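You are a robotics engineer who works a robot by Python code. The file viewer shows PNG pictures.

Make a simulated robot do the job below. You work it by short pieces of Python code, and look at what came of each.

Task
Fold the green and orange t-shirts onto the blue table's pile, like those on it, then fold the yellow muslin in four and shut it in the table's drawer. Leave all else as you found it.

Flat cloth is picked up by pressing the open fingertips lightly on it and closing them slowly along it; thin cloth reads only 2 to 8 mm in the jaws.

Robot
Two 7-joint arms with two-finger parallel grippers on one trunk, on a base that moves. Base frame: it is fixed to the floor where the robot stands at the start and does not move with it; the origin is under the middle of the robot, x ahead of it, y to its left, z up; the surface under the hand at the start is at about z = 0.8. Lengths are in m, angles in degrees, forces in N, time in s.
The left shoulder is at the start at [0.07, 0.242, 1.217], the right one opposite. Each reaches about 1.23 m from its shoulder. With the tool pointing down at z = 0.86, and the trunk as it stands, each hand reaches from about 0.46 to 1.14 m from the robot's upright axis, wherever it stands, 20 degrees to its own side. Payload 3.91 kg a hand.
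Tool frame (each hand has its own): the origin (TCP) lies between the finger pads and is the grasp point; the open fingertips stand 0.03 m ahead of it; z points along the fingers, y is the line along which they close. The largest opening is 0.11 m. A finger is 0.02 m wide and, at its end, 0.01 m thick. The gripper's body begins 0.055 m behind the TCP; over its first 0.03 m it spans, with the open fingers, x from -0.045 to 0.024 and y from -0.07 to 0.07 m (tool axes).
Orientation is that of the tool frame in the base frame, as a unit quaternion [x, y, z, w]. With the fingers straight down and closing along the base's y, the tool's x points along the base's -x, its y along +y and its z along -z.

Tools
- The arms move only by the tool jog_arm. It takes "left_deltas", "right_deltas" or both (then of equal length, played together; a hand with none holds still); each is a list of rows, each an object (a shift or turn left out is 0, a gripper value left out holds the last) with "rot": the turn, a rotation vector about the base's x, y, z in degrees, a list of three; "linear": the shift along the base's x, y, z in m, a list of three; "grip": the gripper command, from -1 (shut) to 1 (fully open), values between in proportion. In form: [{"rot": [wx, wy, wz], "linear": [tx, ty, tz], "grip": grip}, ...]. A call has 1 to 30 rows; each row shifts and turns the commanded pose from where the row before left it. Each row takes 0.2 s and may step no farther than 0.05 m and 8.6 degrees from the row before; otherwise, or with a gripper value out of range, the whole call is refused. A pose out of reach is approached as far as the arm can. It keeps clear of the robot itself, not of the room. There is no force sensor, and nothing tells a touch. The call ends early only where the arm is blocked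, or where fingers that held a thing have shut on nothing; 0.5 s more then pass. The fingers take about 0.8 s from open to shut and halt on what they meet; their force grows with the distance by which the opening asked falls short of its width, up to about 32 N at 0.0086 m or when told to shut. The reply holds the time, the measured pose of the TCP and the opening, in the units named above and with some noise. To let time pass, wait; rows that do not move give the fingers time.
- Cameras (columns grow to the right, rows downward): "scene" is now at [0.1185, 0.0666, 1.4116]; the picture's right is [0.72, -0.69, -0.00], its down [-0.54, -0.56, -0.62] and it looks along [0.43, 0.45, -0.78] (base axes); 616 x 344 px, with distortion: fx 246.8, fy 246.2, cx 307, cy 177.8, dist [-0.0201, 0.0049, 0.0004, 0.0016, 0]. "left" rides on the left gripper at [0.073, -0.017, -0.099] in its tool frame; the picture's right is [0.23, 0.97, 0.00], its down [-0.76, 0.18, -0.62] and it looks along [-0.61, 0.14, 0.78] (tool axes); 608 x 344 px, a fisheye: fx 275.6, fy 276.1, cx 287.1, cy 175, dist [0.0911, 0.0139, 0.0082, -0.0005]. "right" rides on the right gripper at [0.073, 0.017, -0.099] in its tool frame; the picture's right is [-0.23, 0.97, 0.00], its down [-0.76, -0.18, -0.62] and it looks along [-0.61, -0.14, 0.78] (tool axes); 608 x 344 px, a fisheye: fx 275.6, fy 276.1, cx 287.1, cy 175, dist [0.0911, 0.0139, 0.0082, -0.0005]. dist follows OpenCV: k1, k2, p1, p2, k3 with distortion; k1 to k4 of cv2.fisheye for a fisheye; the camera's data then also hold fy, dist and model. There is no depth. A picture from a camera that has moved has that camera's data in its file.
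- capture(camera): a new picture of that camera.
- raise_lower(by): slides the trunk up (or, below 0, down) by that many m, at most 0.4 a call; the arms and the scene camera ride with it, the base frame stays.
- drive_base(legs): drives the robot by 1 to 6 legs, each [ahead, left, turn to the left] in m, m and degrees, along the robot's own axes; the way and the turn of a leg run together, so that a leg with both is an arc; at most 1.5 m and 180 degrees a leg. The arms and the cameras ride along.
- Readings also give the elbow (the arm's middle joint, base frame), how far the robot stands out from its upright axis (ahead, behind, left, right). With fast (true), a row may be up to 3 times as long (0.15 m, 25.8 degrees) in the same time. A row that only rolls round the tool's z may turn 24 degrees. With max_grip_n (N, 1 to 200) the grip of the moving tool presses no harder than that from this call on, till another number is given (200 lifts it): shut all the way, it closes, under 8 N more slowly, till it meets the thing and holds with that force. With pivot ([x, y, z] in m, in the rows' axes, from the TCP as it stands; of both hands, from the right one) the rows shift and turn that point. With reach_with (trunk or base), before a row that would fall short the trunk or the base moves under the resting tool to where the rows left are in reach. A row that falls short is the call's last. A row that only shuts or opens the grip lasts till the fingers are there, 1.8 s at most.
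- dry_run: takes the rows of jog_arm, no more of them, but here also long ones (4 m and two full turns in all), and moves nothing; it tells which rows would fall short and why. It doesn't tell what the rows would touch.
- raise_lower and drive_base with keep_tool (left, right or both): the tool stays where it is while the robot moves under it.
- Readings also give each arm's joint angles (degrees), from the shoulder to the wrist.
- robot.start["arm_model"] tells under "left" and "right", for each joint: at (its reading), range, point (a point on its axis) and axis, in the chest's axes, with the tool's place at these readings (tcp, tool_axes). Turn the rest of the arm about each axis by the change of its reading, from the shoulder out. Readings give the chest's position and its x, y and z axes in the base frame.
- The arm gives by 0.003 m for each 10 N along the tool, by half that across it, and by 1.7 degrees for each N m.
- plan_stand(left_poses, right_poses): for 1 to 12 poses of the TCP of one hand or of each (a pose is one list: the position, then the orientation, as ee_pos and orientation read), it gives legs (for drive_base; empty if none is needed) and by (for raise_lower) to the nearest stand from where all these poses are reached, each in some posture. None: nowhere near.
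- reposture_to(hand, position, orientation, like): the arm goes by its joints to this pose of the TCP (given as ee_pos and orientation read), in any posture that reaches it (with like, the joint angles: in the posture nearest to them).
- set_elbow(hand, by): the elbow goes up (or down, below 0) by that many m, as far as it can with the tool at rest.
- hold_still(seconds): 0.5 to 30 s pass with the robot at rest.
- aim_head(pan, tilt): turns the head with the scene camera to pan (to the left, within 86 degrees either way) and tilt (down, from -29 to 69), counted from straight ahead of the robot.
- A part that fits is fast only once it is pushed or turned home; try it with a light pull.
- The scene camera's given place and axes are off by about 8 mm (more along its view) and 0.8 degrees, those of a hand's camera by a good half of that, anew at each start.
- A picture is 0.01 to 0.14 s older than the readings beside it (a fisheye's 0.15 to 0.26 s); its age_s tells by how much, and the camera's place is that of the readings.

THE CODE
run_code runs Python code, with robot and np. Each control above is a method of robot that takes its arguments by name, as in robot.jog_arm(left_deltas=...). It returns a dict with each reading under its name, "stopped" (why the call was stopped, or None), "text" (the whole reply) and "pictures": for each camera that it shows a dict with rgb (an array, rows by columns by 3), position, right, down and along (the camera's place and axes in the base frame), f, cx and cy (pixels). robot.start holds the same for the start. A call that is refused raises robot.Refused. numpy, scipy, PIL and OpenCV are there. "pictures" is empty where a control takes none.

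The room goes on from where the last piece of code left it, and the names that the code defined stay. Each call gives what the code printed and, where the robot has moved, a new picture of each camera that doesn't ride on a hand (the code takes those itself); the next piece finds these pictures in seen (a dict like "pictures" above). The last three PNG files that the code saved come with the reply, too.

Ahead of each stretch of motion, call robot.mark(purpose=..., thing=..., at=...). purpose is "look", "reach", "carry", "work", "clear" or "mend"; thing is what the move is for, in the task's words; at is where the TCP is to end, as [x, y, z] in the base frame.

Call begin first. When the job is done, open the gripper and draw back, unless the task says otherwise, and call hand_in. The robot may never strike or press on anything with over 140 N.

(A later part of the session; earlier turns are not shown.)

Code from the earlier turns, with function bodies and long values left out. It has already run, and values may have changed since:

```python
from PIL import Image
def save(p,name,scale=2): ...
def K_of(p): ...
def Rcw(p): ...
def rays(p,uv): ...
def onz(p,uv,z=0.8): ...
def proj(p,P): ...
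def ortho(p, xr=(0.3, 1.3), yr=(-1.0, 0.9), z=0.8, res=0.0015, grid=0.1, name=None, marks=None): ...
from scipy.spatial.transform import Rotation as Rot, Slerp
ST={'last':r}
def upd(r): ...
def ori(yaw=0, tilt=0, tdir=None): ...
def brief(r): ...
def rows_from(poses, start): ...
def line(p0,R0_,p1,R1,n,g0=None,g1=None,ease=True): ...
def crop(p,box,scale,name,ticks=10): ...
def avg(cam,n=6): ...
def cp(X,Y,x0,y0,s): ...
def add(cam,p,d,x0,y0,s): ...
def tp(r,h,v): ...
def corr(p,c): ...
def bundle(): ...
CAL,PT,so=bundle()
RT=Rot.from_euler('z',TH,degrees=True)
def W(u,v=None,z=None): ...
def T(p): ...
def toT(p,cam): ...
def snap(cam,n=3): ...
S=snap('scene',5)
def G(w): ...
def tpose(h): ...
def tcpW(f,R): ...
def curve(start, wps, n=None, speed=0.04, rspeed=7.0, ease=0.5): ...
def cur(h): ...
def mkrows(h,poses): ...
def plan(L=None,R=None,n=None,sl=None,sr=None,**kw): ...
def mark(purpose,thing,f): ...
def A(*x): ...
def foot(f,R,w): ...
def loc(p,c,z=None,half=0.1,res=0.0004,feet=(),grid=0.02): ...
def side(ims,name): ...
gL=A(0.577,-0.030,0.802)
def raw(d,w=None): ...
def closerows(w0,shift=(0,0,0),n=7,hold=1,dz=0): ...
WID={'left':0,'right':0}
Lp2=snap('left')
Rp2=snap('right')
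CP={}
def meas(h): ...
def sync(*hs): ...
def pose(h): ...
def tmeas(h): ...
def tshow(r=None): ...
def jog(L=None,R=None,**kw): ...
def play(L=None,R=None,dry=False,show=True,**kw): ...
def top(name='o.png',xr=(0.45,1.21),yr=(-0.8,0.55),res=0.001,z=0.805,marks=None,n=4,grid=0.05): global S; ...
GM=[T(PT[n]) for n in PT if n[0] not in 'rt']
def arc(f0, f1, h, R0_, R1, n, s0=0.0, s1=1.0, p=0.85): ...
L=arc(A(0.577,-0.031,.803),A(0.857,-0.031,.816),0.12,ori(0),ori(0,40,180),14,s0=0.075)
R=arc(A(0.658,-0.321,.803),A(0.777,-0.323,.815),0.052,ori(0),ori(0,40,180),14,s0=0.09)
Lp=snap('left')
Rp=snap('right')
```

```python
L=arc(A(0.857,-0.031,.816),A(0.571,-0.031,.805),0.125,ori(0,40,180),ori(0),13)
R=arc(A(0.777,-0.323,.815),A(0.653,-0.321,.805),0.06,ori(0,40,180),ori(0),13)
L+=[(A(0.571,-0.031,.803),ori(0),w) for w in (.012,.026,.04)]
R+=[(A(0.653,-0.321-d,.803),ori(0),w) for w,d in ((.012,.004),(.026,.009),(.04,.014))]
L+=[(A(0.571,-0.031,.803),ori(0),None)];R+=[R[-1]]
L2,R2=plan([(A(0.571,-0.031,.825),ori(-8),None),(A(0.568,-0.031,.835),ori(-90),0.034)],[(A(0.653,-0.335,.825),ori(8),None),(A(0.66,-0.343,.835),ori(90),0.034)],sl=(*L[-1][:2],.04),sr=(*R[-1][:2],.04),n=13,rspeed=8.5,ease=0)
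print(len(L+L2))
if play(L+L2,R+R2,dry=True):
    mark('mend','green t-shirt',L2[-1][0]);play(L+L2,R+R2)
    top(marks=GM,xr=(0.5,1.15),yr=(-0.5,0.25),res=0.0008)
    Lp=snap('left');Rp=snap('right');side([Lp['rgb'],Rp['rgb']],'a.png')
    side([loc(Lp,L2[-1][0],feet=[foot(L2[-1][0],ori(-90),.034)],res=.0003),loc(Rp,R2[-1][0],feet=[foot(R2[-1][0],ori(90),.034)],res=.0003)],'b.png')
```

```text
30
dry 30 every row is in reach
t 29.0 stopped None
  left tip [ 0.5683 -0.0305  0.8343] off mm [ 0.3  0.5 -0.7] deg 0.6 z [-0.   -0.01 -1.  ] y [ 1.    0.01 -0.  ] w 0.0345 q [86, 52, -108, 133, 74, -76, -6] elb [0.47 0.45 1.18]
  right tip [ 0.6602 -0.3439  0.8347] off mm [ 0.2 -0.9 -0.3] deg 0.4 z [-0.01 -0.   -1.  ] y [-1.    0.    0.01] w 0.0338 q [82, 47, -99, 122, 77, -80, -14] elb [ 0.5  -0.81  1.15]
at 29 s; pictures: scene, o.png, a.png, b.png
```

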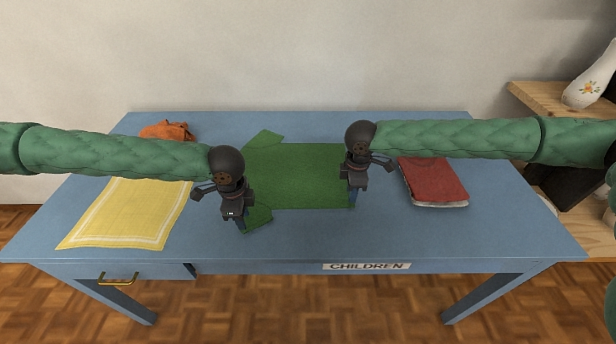

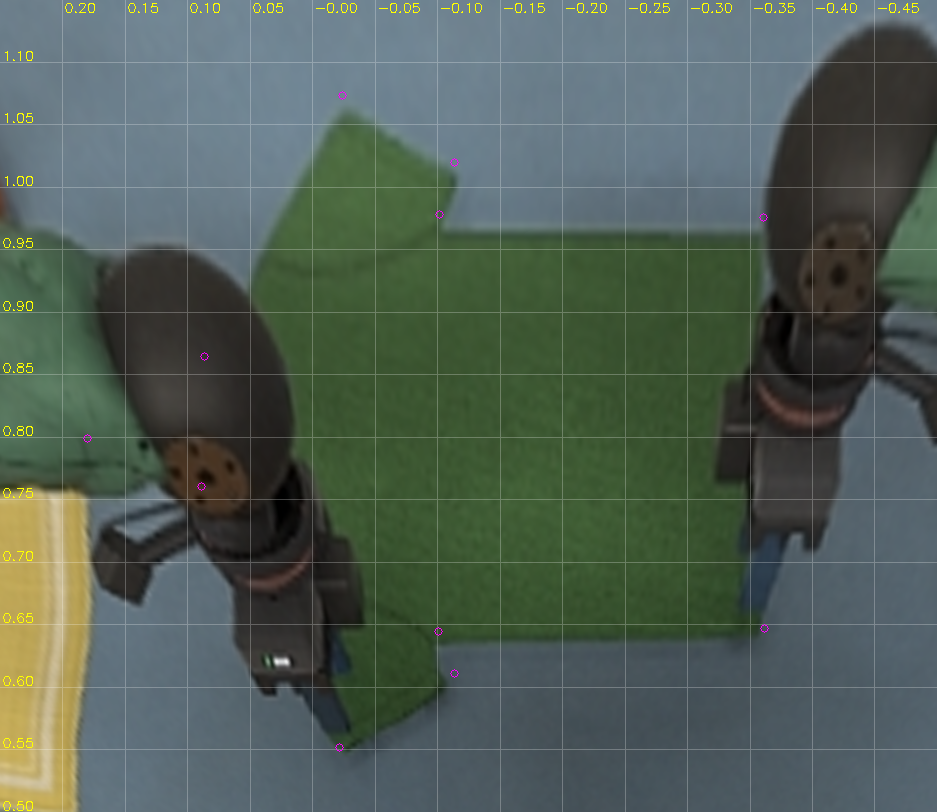

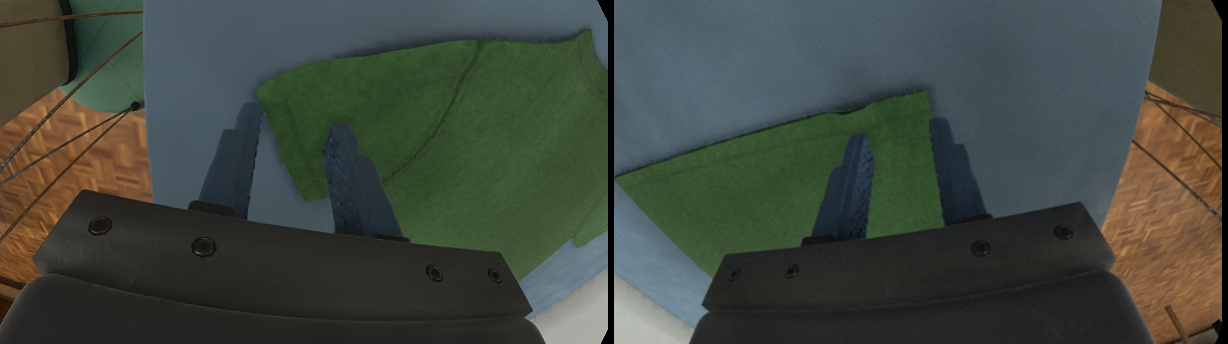

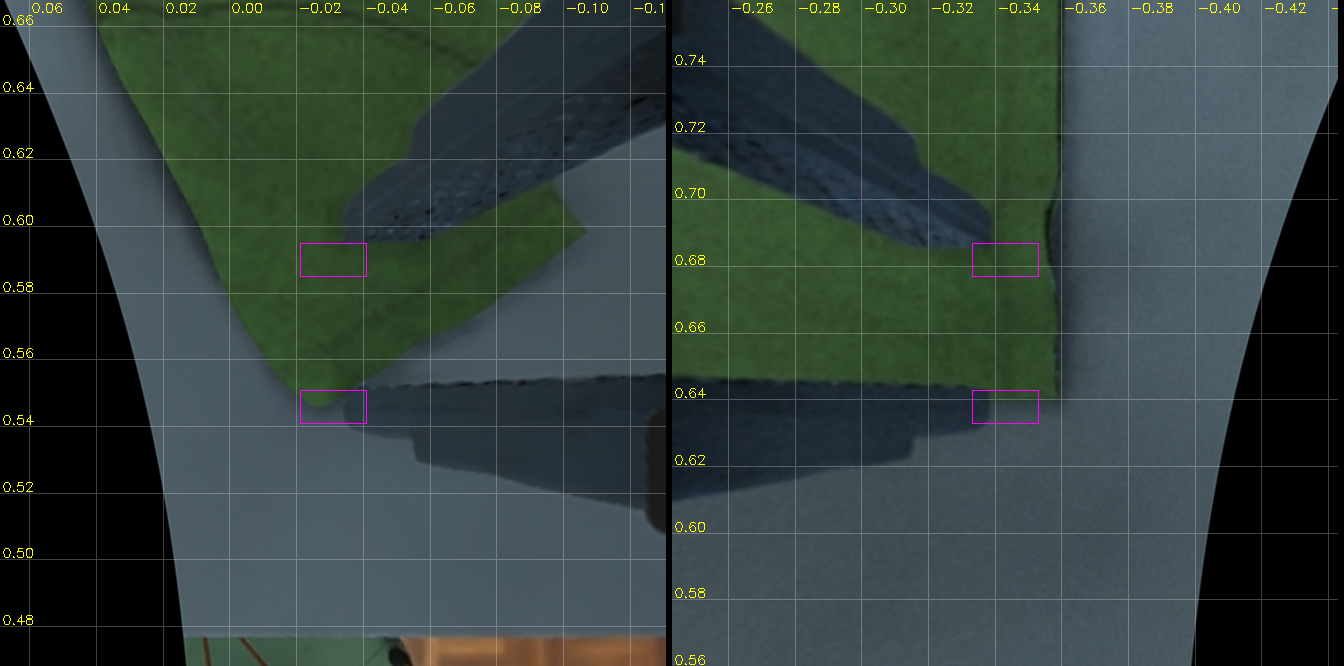

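```python
ZP=0.8003
def down_and_pinch(gl,Rl,gr,Rr,w,shl=(0,0,0),shr=(0,0,0),nd=4,nc=6,wr=None):
    out=[]
    for h,g,Rg,sh,ww in [('left',gl,Rl,shl,w),('right',gr,Rr,shr,wr or w)]:
        if g is None: out.append(None);continue
        f,R0_,w0=cur(h);g=np.array(g,float)
        ps=curve((f,R0_,w0),[(np.r_[g[:2]*.85+f[:2]*.15,g[2]+0.4*(f[2]-g[2])],Rg,ww),(g,Rg,None)],n=nd)
        ps+=[(g,Rg,None)]
        ps+=[(g+np.array(sh)*(i+1)/nc,Rg,ww*(1-(i+1)/nc)) for i in range(nc)]
        ps+=[ps[-1]]*2
        out.append(ps)
    return out
L,R=down_and_pinch(A(0.569,-0.029,ZP),ori(-90),A(0.660,-0.345,ZP),ori(90),0.034,(0.014,0,0),(0.014,0,0))
mark('reach','green t-shirt',L[-1][0]);play(L,R)
Lp=snap('left');Rp=snap('right')
ok=min(ST['last']['left_grip_width'],ST['last']['right_grip_width'])>0.0015
L=arc(A(0.583,-0.029,.803),A(0.832,-0.029,.816),0.105,ori(-90),ori(-90,35,180),14)
R=arc(A(0.674,-0.345,.803),A(0.744,-0.345,.814),0.03,ori(90),ori(90,35,180),14)
if ok and play(L,R,dry=True):
    mark('work','green t-shirt',L[-1][0]);play(L,R)
top(marks=GM,xr=(0.5,1.15),yr=(-0.5,0.25),res=0.0008)
Lp2=snap('left');Rp2=snap('right')
def quad(a,b,c,d,name='a.png'): Image.fromarray(np.vstack([np.hstack([a['rgb'],b['rgb']]),np.hstack([c['rgb'],d['rgb']])])).save(name)
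quad(Lp,Rp,Lp2,Rp2)
```

```text
t 31.6 stopped None
  left tip [ 0.5825 -0.0292  0.8025] off mm [-0.5 -0.2  2.2] deg 0.6 z [-0.   -0.01 -1.  ] y [ 1.  0. -0.] w 0.0022 q [85, 51, -109, 130, 72, -74, -8] elb [0.47 0.44 1.17]
  right tip [ 0.6734 -0.3451  0.8024] off mm [-0.6 -0.1  2.1] deg 0.4 z [-0.01 -0.   -1.  ] y [-1.    0.    0.01] w 0.0022 q [80, 46, -100, 118, 75, -78, -15] elb [ 0.5  -0.81  1.14]
dry 14 every row is in reach
t 35.5 stopped None
  left tip [ 0.8333 -0.0297  0.8146] off mm [ 1.3 -0.7 -1.4] deg 0.5 z [-0.57 -0.01 -0.82] y [ 0.82  0.01 -0.57] w 0.0022 q [84, 31, -103, 76, 113, -97, -46] elb [0.59 0.29 1.15]
  right tip [ 0.744  -0.346   0.8141] off mm [ 0.  -1.   0.1] deg 0.3 z [-0.58  0.   -0.82] y [-0.82  0.    0.58] w 0.0022 q [79, 36, -97, 91, 109, -97, -35] elb [ 0.56 -0.73  1.12]
at 38 s; pictures: scene, o.png, a.png
```

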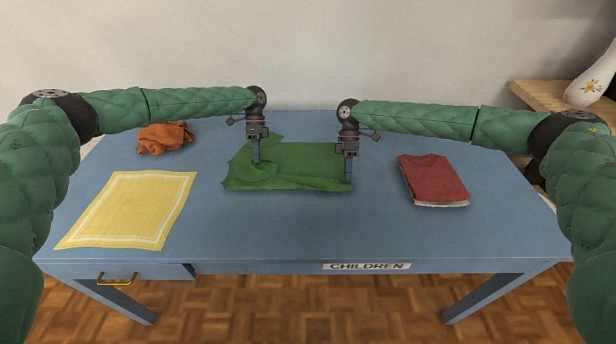

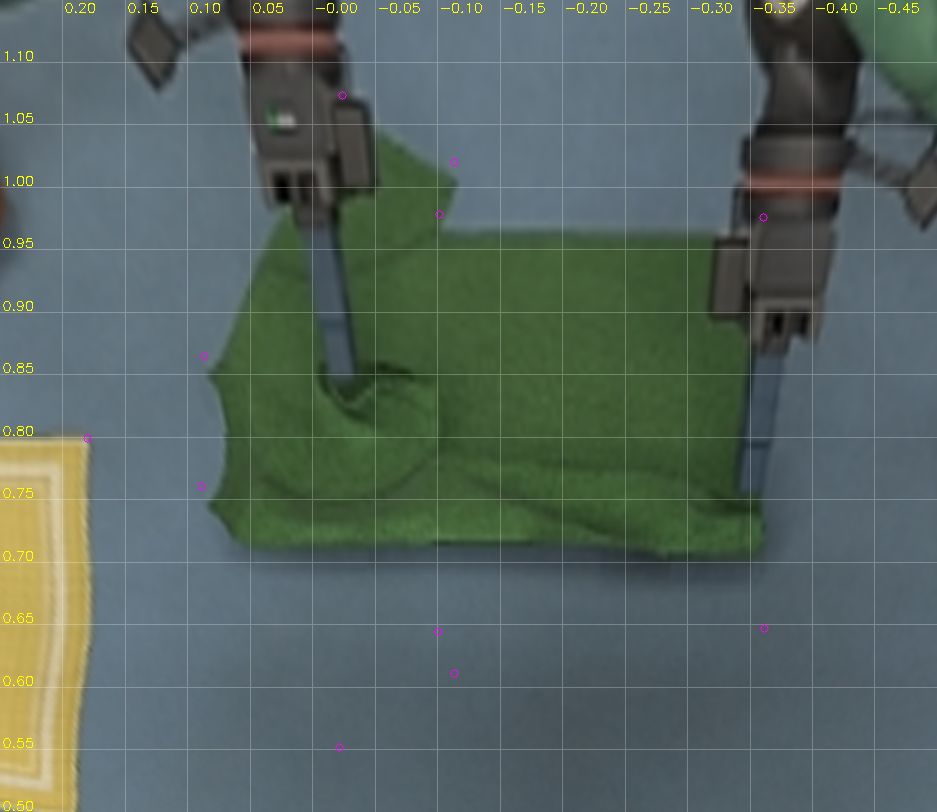

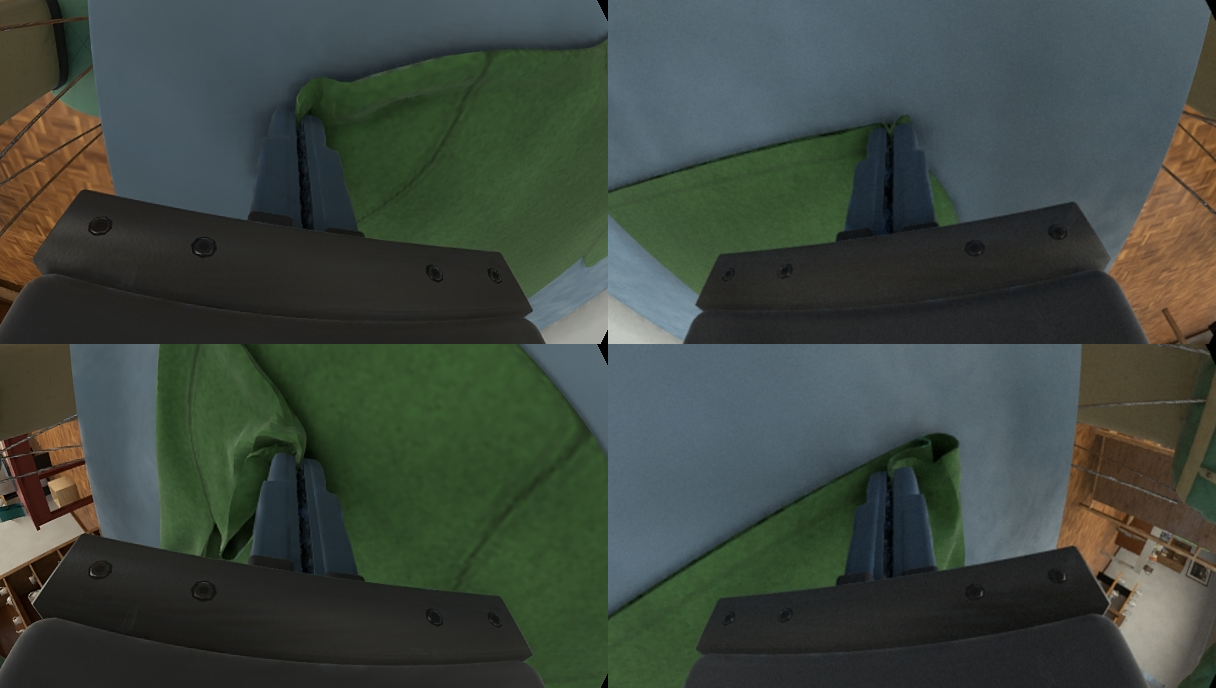

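```python
def release(f,R,w=0.024,back=0.035,fwd=(0,0,0)):
    f=np.array(f,float);z=R.apply([0,0,1]);y=R.apply([0,1,0]);up=abs(y[2])*w/2
    ps=[(f+[0,0,up*.4],R,w*.55),(f+[0,0,up*.8],R,w),(f+[0,0,up*.8],R,w)]
    ps+=[(f+[0,0,up*.8]-z*back*k+np.array(fwd)*k,R,w) for k in (.35,1)]
    return ps
fl,Rl,_=cur('left');fr,Rr,_=cur('right')
L=[(fl,Rl,None)]*2+release(fl,Rl,fwd=(0.01,0,0))
R=[(fr+[.007,0,0],Rr,None),(fr+[.014,0,0],Rr,None)]+release(fr+[.014,0,0],Rr,fwd=(0.01,0,0))
gL=A(1.036,-0.031,.835);gR=A(0.943,-0.345,.835)
L2,R2=plan([(A(0.95,-0.03,.86),ori(-90,15,180),None),(gL,ori(-90),.034)],[(A(0.86,-0.345,.86),ori(90,15,180),None),(gR,ori(90),.034)],sl=L[-1],sr=R[-1])
if play(L+L2,R+R2,dry=True):
    mark('clear','green t-shirt',L[-1][0]);play(L,R,show=False)
    mark('reach','green t-shirt',gL);play(L2,R2)
top(xr=(0.5,1.15),yr=(-0.5,0.25),res=0.0008)
Lp=snap('left');Rp=snap('right');side([Lp['rgb'],Rp['rgb']],'a.png')
side([loc(Lp,gL,feet=[foot(gL,ori(-90),.034)],res=.0003),loc(Rp,gR,feet=[foot(gR,ori(90),.034)],res=.0003)],'b.png')
```

```text
dry 13 every row is in reach
t 41.9 stopped None
  left tip [ 1.0365 -0.0316  0.8345] off mm [ 0.5 -0.6 -0.5] deg 0.5 z [-0.01 -0.   -1.  ] y [ 1.    0.01 -0.01] w 0.0343 q [86, 24, -102, 62, 93, -77, -52] elb [0.61 0.23 1.18]
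  right tip [ 0.943  -0.3461  0.8351] off mm [-0.  -1.1  0.1] deg 0.5 z [-0.01  0.   -1.  ] y [-1.    0.    0.01] w 0.0342 q [84, 32, -97, 81, 86, -79, -40] elb [ 0.59 -0.7   1.16]
at 42 s; pictures: scene, o.png, a.png, b.png
```

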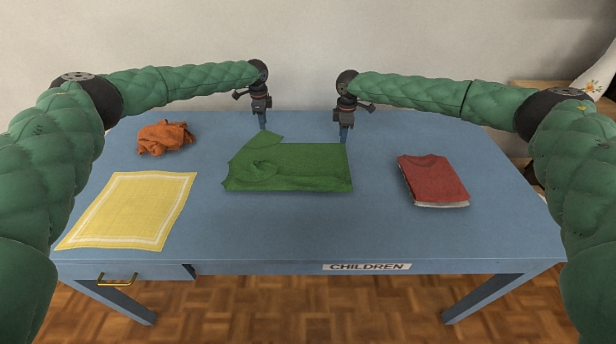

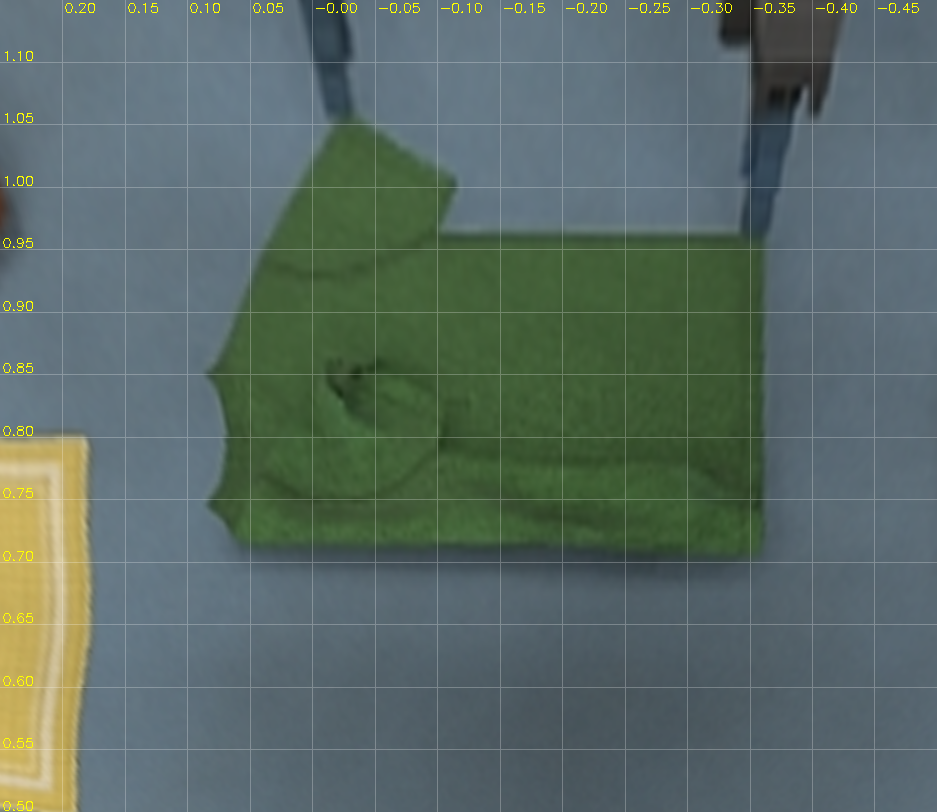

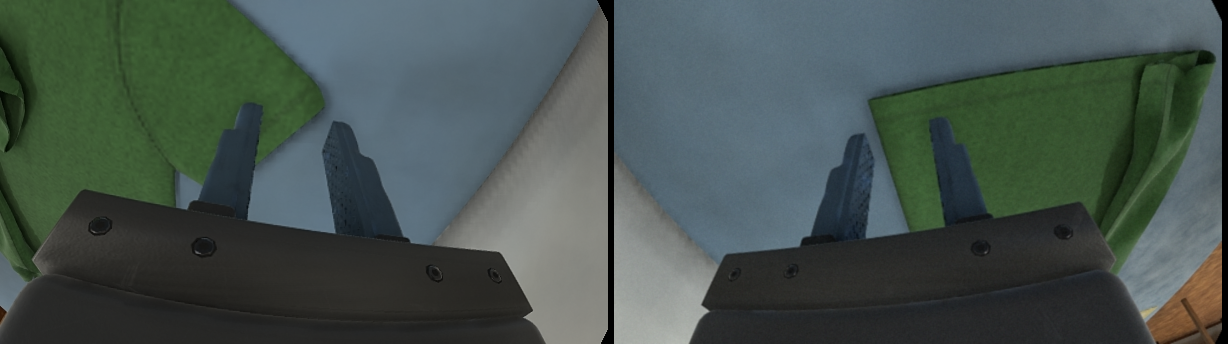

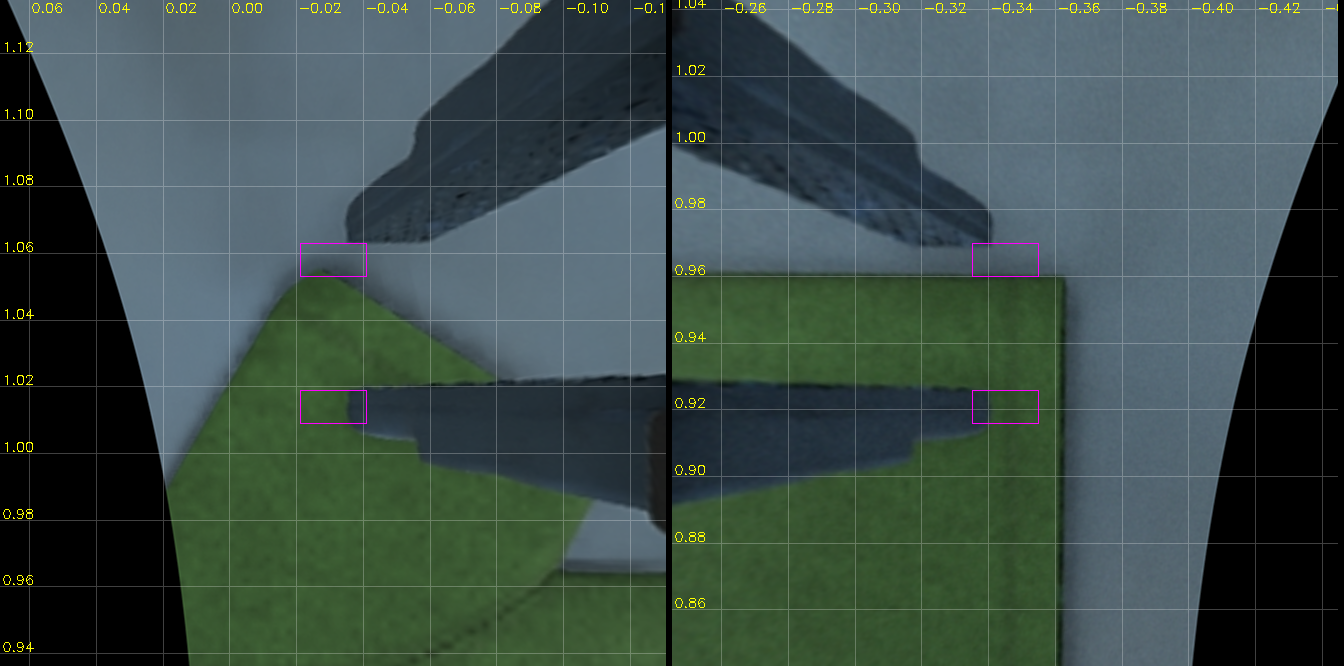

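```python
L,R=down_and_pinch(A(1.043,-0.028,ZP),ori(-90),A(0.951,-0.348,ZP),ori(90),0.026,(-0.010,0,0),(-0.010,0,0),nc=5)
mark('reach','green t-shirt',L[-1][0]);play(L,R)
Lp=snap('left');Rp=snap('right')
ok=min(ST['last']['left_grip_width'],ST['last']['right_grip_width'])>0.0012
L=arc(A(1.033,-0.028,.803),A(0.756,-0.028,.822),0.118,ori(-90),ori(-90,40,0),14)
R=arc(A(0.941,-0.348,.803),A(0.833,-0.348,.815),0.042,ori(90),ori(90,40,0),14)
if ok and play(L,R,dry=True):
    mark('work','green t-shirt',L[-1][0]);play(L,R)
top(xr=(0.5,1.15),yr=(-0.5,0.25),res=0.0008)
Lp2=snap('left');Rp2=snap('right')
quad(Lp,Rp,Lp2,Rp2)
```

```text
t 44.4 stopped None
  left tip [ 1.0347 -0.0288  0.8027] off mm [ 1.7 -0.8  2.4] deg 0.4 z [-0.   -0.01 -1.  ] y [ 1.  0. -0.] w 0.0016 q [85, 24, -102, 61, 93, -74, -53] elb [0.61 0.23 1.16]
  right tip [ 0.9426 -0.3482  0.8023] off mm [ 1.6 -0.2  2. ] deg 0.2 z [-0.  0. -1.] y [-1.  0.  0.] w 0.0032 q [82, 31, -98, 80, 85, -77, -41] elb [ 0.59 -0.69  1.15]
dry 14 every row is in reach
t 47.7 stopped None
  left tip [ 0.7565 -0.0273  0.8216] off mm [ 0.5  0.7 -0.4] deg 0.5 z [ 0.64 -0.   -0.77] y [0.77 0.01 0.64] w 0.0016 q [85, 49, -112, 125, 29, -69, 6] elb [0.49 0.43 1.17]
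  right tip [ 0.8336 -0.3477  0.8149] off mm [ 0.6  0.3 -0.1] deg 0.5 z [ 0.64  0.   -0.77] y [-0.77  0.01 -0.64] w 0.0032 q [80, 45, -104, 115, 32, -67, -2] elb [ 0.51 -0.8   1.14]
at 48 s; pictures: scene, o.png, a.png
```

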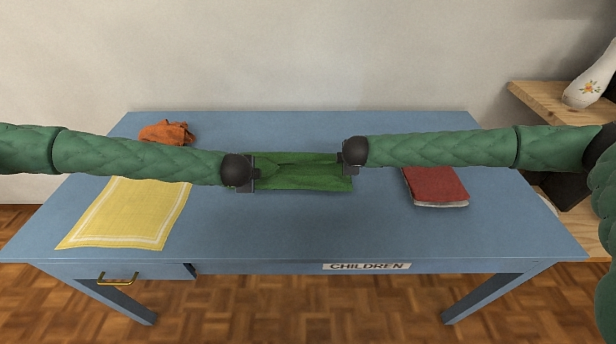

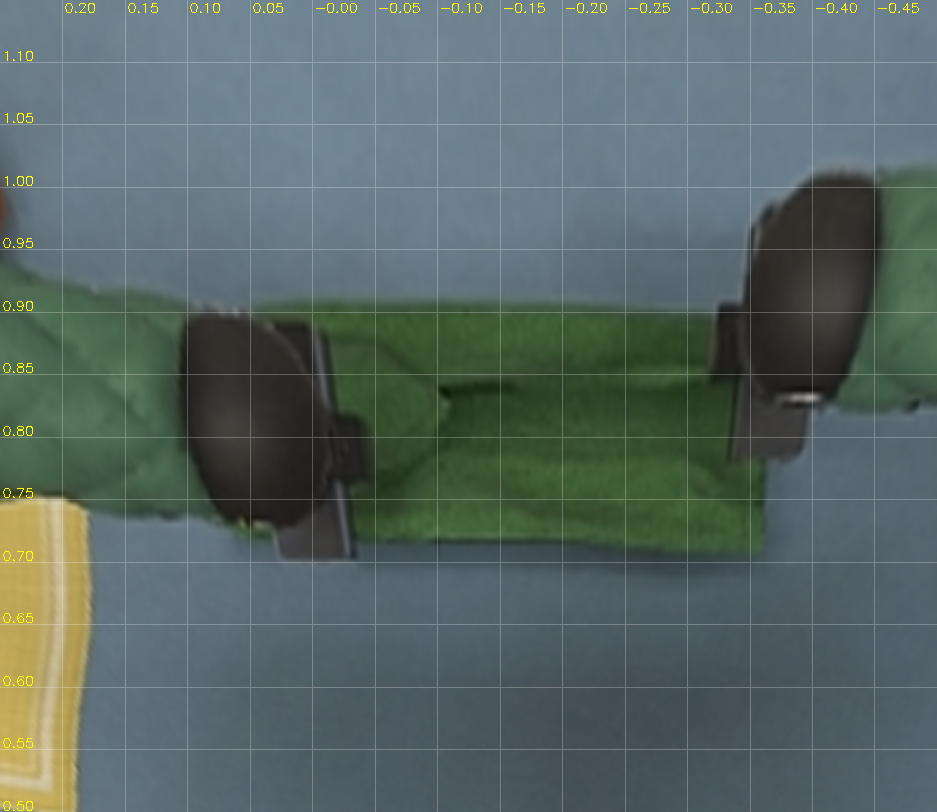

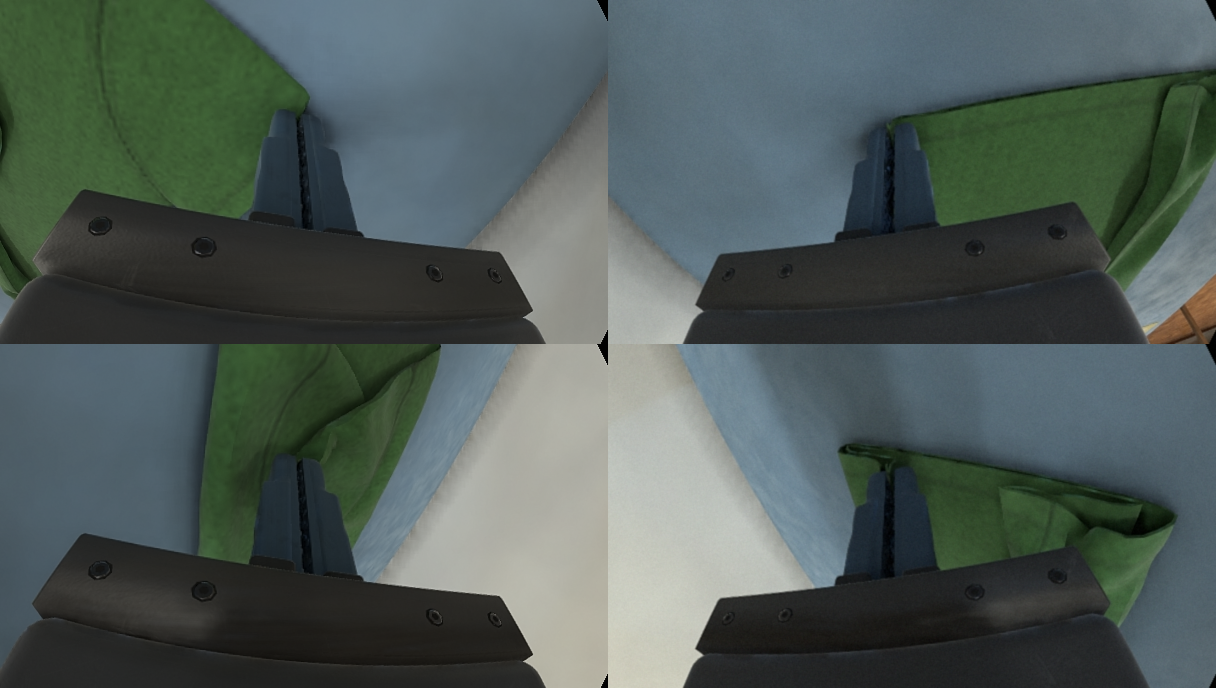

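```python
fl,Rl,_=cur('left');fr,Rr,_=cur('right')
L=release(fl,Rl,fwd=(-0.008,0,0));R=release(fr,Rr,fwd=(-0.008,0,0))
gL=A(0.876,0.062,.845);gR=A(0.726,0.062,.845)
L2,R2=plan([(A(0.78,0.05,.885),ori(-130,15,0),None),(gL,ori(-180),.04)],[(A(0.75,-0.17,.885),ori(50,15,0),None),(gR,ori(0),.04)],sl=L[-1],sr=R[-1],rspeed=8)
if play(L+L2,R+R2,dry=True):
    mark('clear','green t-shirt',L[-1][0]);play(L,R,show=False)
    mark('reach','green t-shirt',gL);play(L2,R2)
top(xr=(0.5,1.15),yr=(-0.5,0.25),res=0.0008)
Lp=snap('left');Rp=snap('right');side([Lp['rgb'],Rp['rgb']],'a.png')
side([loc(Lp,gL,z=.81,feet=[foot(gL,ori(-180),.04)],res=.0003),loc(Rp,gR,z=.81,feet=[foot(gR,ori(0),.04)],res=.0003)],'b.png')
```

```text
dry 20 every row is in reach
t 52.9 stopped None
  left tip [0.8755 0.0626 0.8443] off mm [-0.5  0.6 -0.7] deg 0.7 z [-0.01  0.   -1.  ] y [ 0.01 -1.   -0.  ] w 0.0385 q [99, 42, -119, 93, 96, -67, -131] elb [0.53 0.38 1.26]
  right tip [0.7263 0.062  0.8448] off mm [ 0.3  0.  -0.2] deg 0.4 z [-0.  0. -1.] y [0. 1. 0.] w 0.04 q [70, 3, -82, 88, 69, -96, 83] elb [ 0.62 -0.43  1.03]
at 53 s; pictures: scene, o.png, a.png, b.png
```

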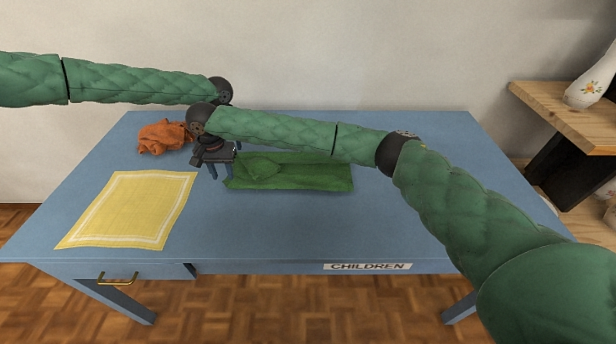

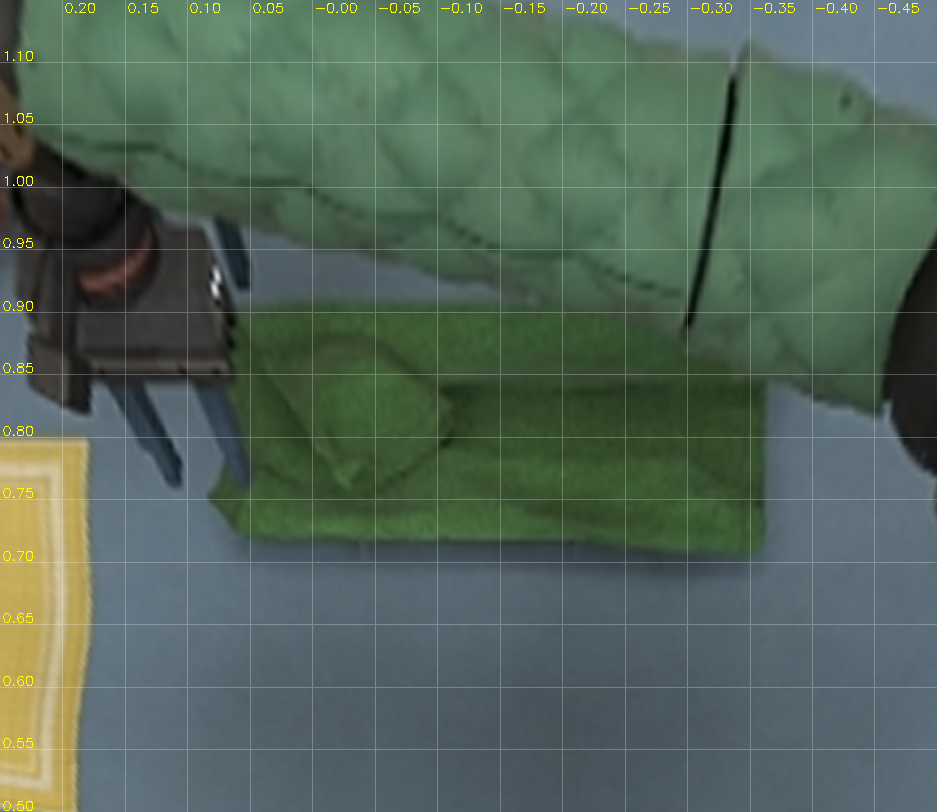

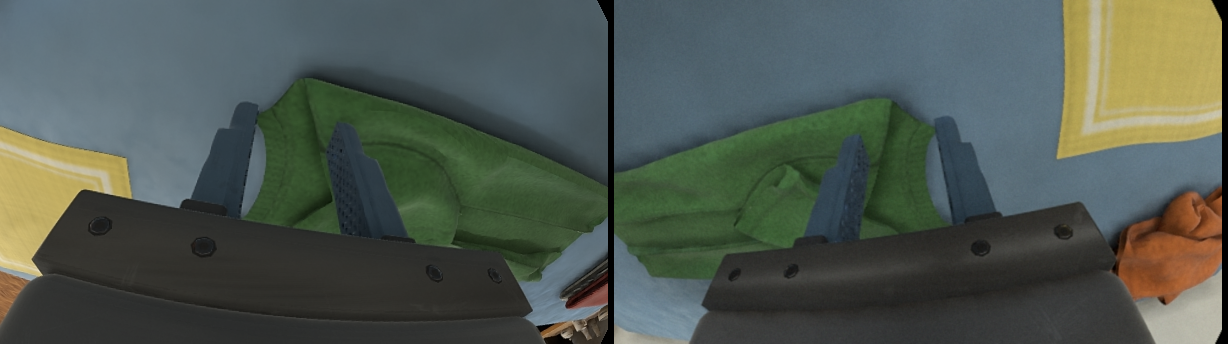

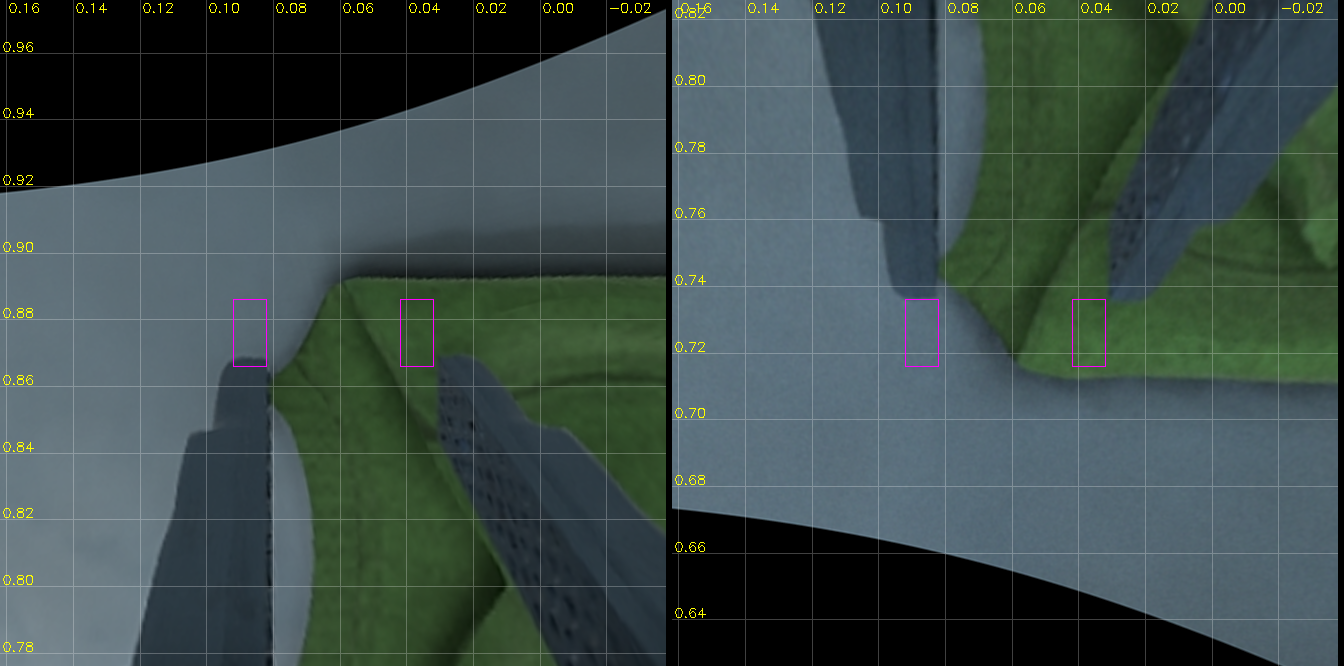

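```python
L,R=down_and_pinch(A(0.879,0.057,.8015),ori(-180,4,-90),A(0.726,0.057,.8015),ori(0,4,-90),0.042,(0,-0.016,0),(0,-0.016,0),nc=7)
if play(L,R,dry=True):
    mark('reach','green t-shirt',L[-1][0]);play(L,R)
Lp=snap('left');Rp=snap('right');side([Lp['rgb'],Rp['rgb']],'a.png')
L=arc(A(0.879,0.041,.804),A(0.877,-0.328,.824),0.15,ori(-180,4,-90),ori(-180,35,90),18)
R=arc(A(0.726,0.041,.804),A(0.724,-0.328,.824),0.15,ori(0,4,-90),ori(0,35,90),18)
play(L,R,dry=True)
```

```text
dry 14 every row is in reach
t 55.8 stopped None
  left tip [0.8798 0.0426 0.8042] off mm [0.8 1.6 2.7] deg 0.5 z [-0.   -0.06 -1.  ] y [ 0.01 -1.    0.06] w 0.007 q [95, 41, -117, 91, 96, -63, -132] elb [0.54 0.37 1.24]
  right tip [0.7268 0.0423 0.8035] off mm [0.8 1.3 2. ] deg 0.4 z [ 0.01 -0.07 -1.  ] y [ 0.    1.   -0.07] w 0.0072 q [68, 3, -85, 87, 67, -96, 82] elb [ 0.61 -0.44  1.02]
dry 18 every row is in reach
at 56 s; pictures: scene, a.png
```

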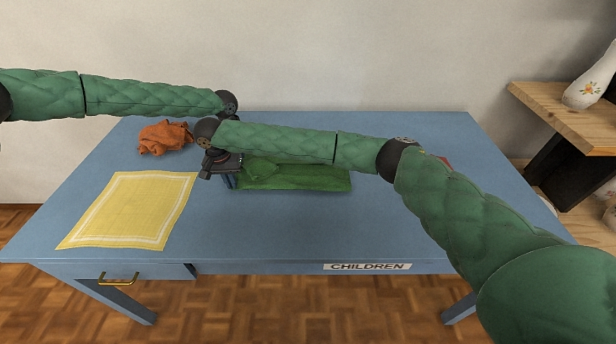

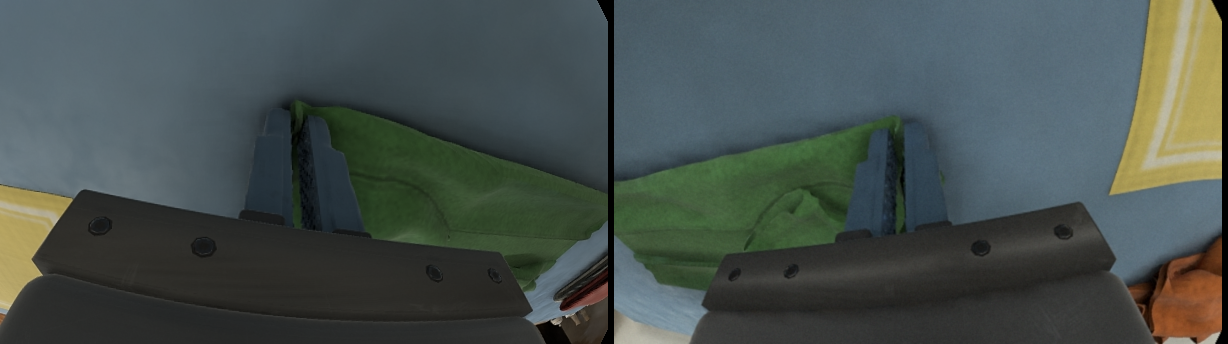

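```python
im=top(name=None,xr=(0.65,0.95),yr=(-0.45,0.15),res=0.0006)
L=arc(A(0.879,0.041,.804),A(0.877,-0.322,.826),0.15,ori(-180,4,-90),ori(-180,35,90),18)
R=arc(A(0.726,0.041,.804),A(0.724,-0.322,.826),0.15,ori(0,4,-90),ori(0,35,90),18)
mark('work','green t-shirt',L[-1][0]);play(L,R)
im2=top(name=None,xr=(0.65,0.95),yr=(-0.45,0.15),res=0.0006)
Image.fromarray(np.vstack([im,im2])).save('o.png')
Lp=snap('left');Rp=snap('right');side([Lp['rgb'],Rp['rgb']],'a.png')
side([loc(Lp,(0.84,-.3),z=.805,res=.0003),loc(Rp,(0.76,-.3),z=.805,res=.0003)],'b.png')
```

```text
t 60.7 stopped None
  left tip [ 0.8772 -0.3223  0.8255] off mm [ 0.2 -0.3 -0.5] deg 0.4 z [-0.01  0.57 -0.82] y [ 0.   -0.82 -0.57] w 0.0034 q [95, -8, -124, 63, 97, -94, -112] elb [ 0.64 -0.06  1.24]
  right tip [ 0.7243 -0.3231  0.8256] off mm [ 0.3 -1.1 -0.4] deg 0.4 z [-0.    0.58 -0.82] y [0.   0.82 0.58] w 0.0032 q [48, 50, -60, 113, 85, -67, 52] elb [ 0.4  -0.83  0.98]
at 61 s; pictures: scene, o.png, a.png, b.png
```

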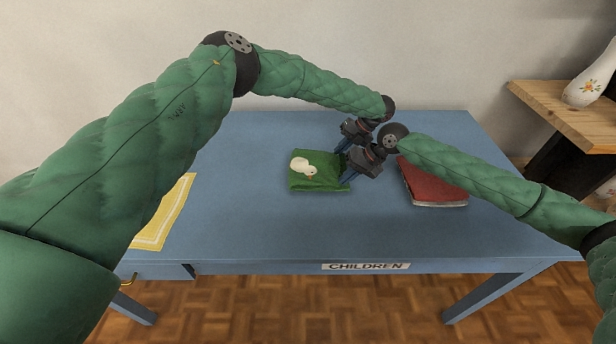

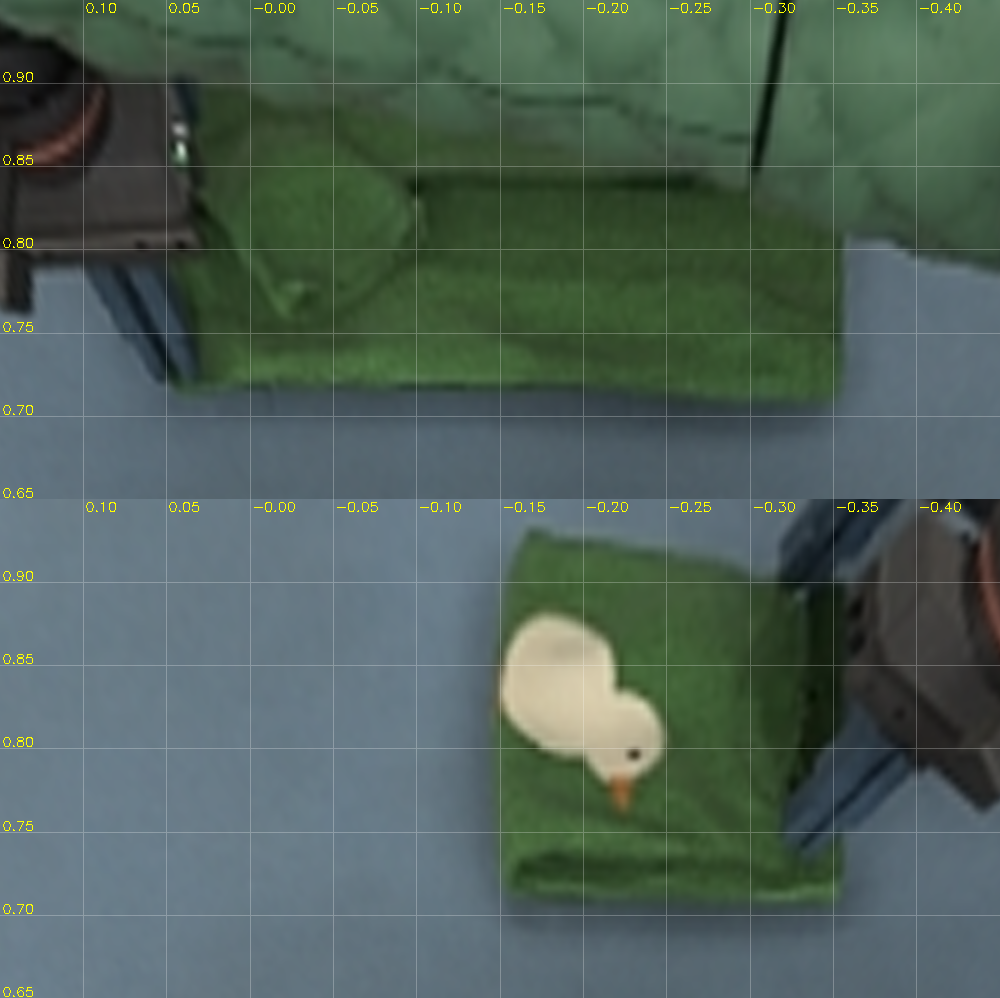

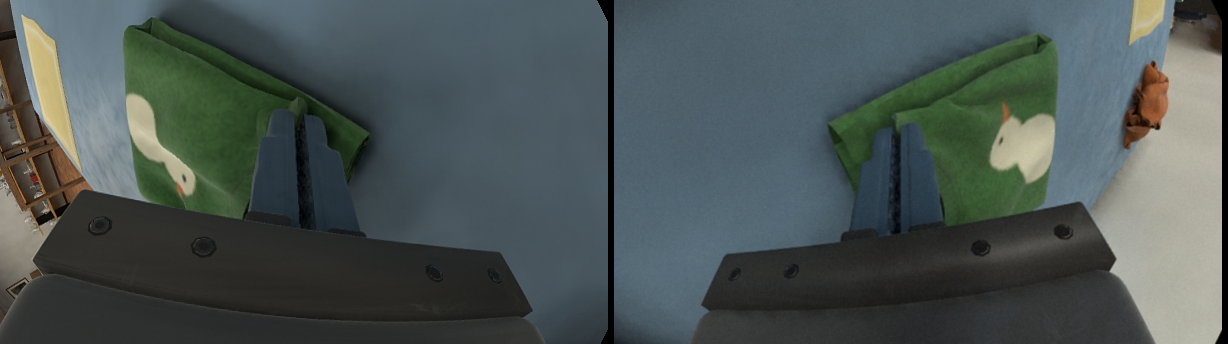

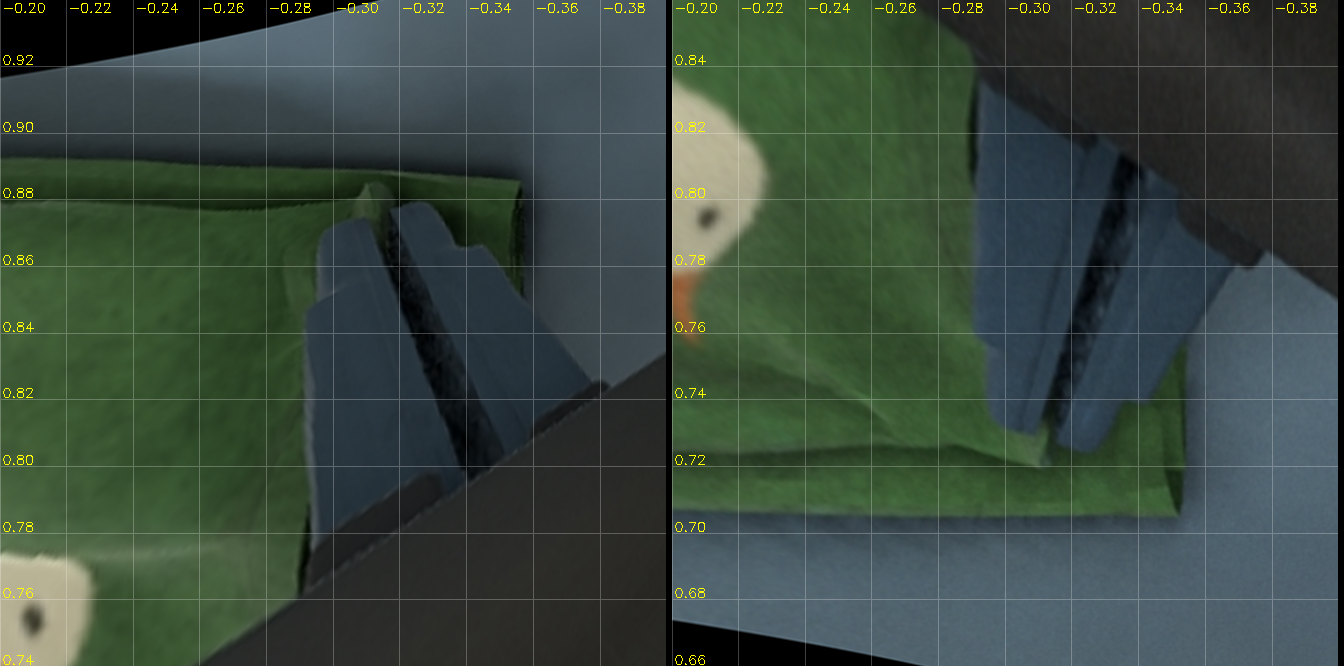

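```python
S=snap('scene',8)
crop(S,(275,115,395,205),9,'a.png');crop(Lp,(100,0,400,240),3.5,'b.png');crop(Rp,(190,10,490,250),3.5,'c.png')
```

```text
at 61 s; pictures: a.png, b.png, c.png
```

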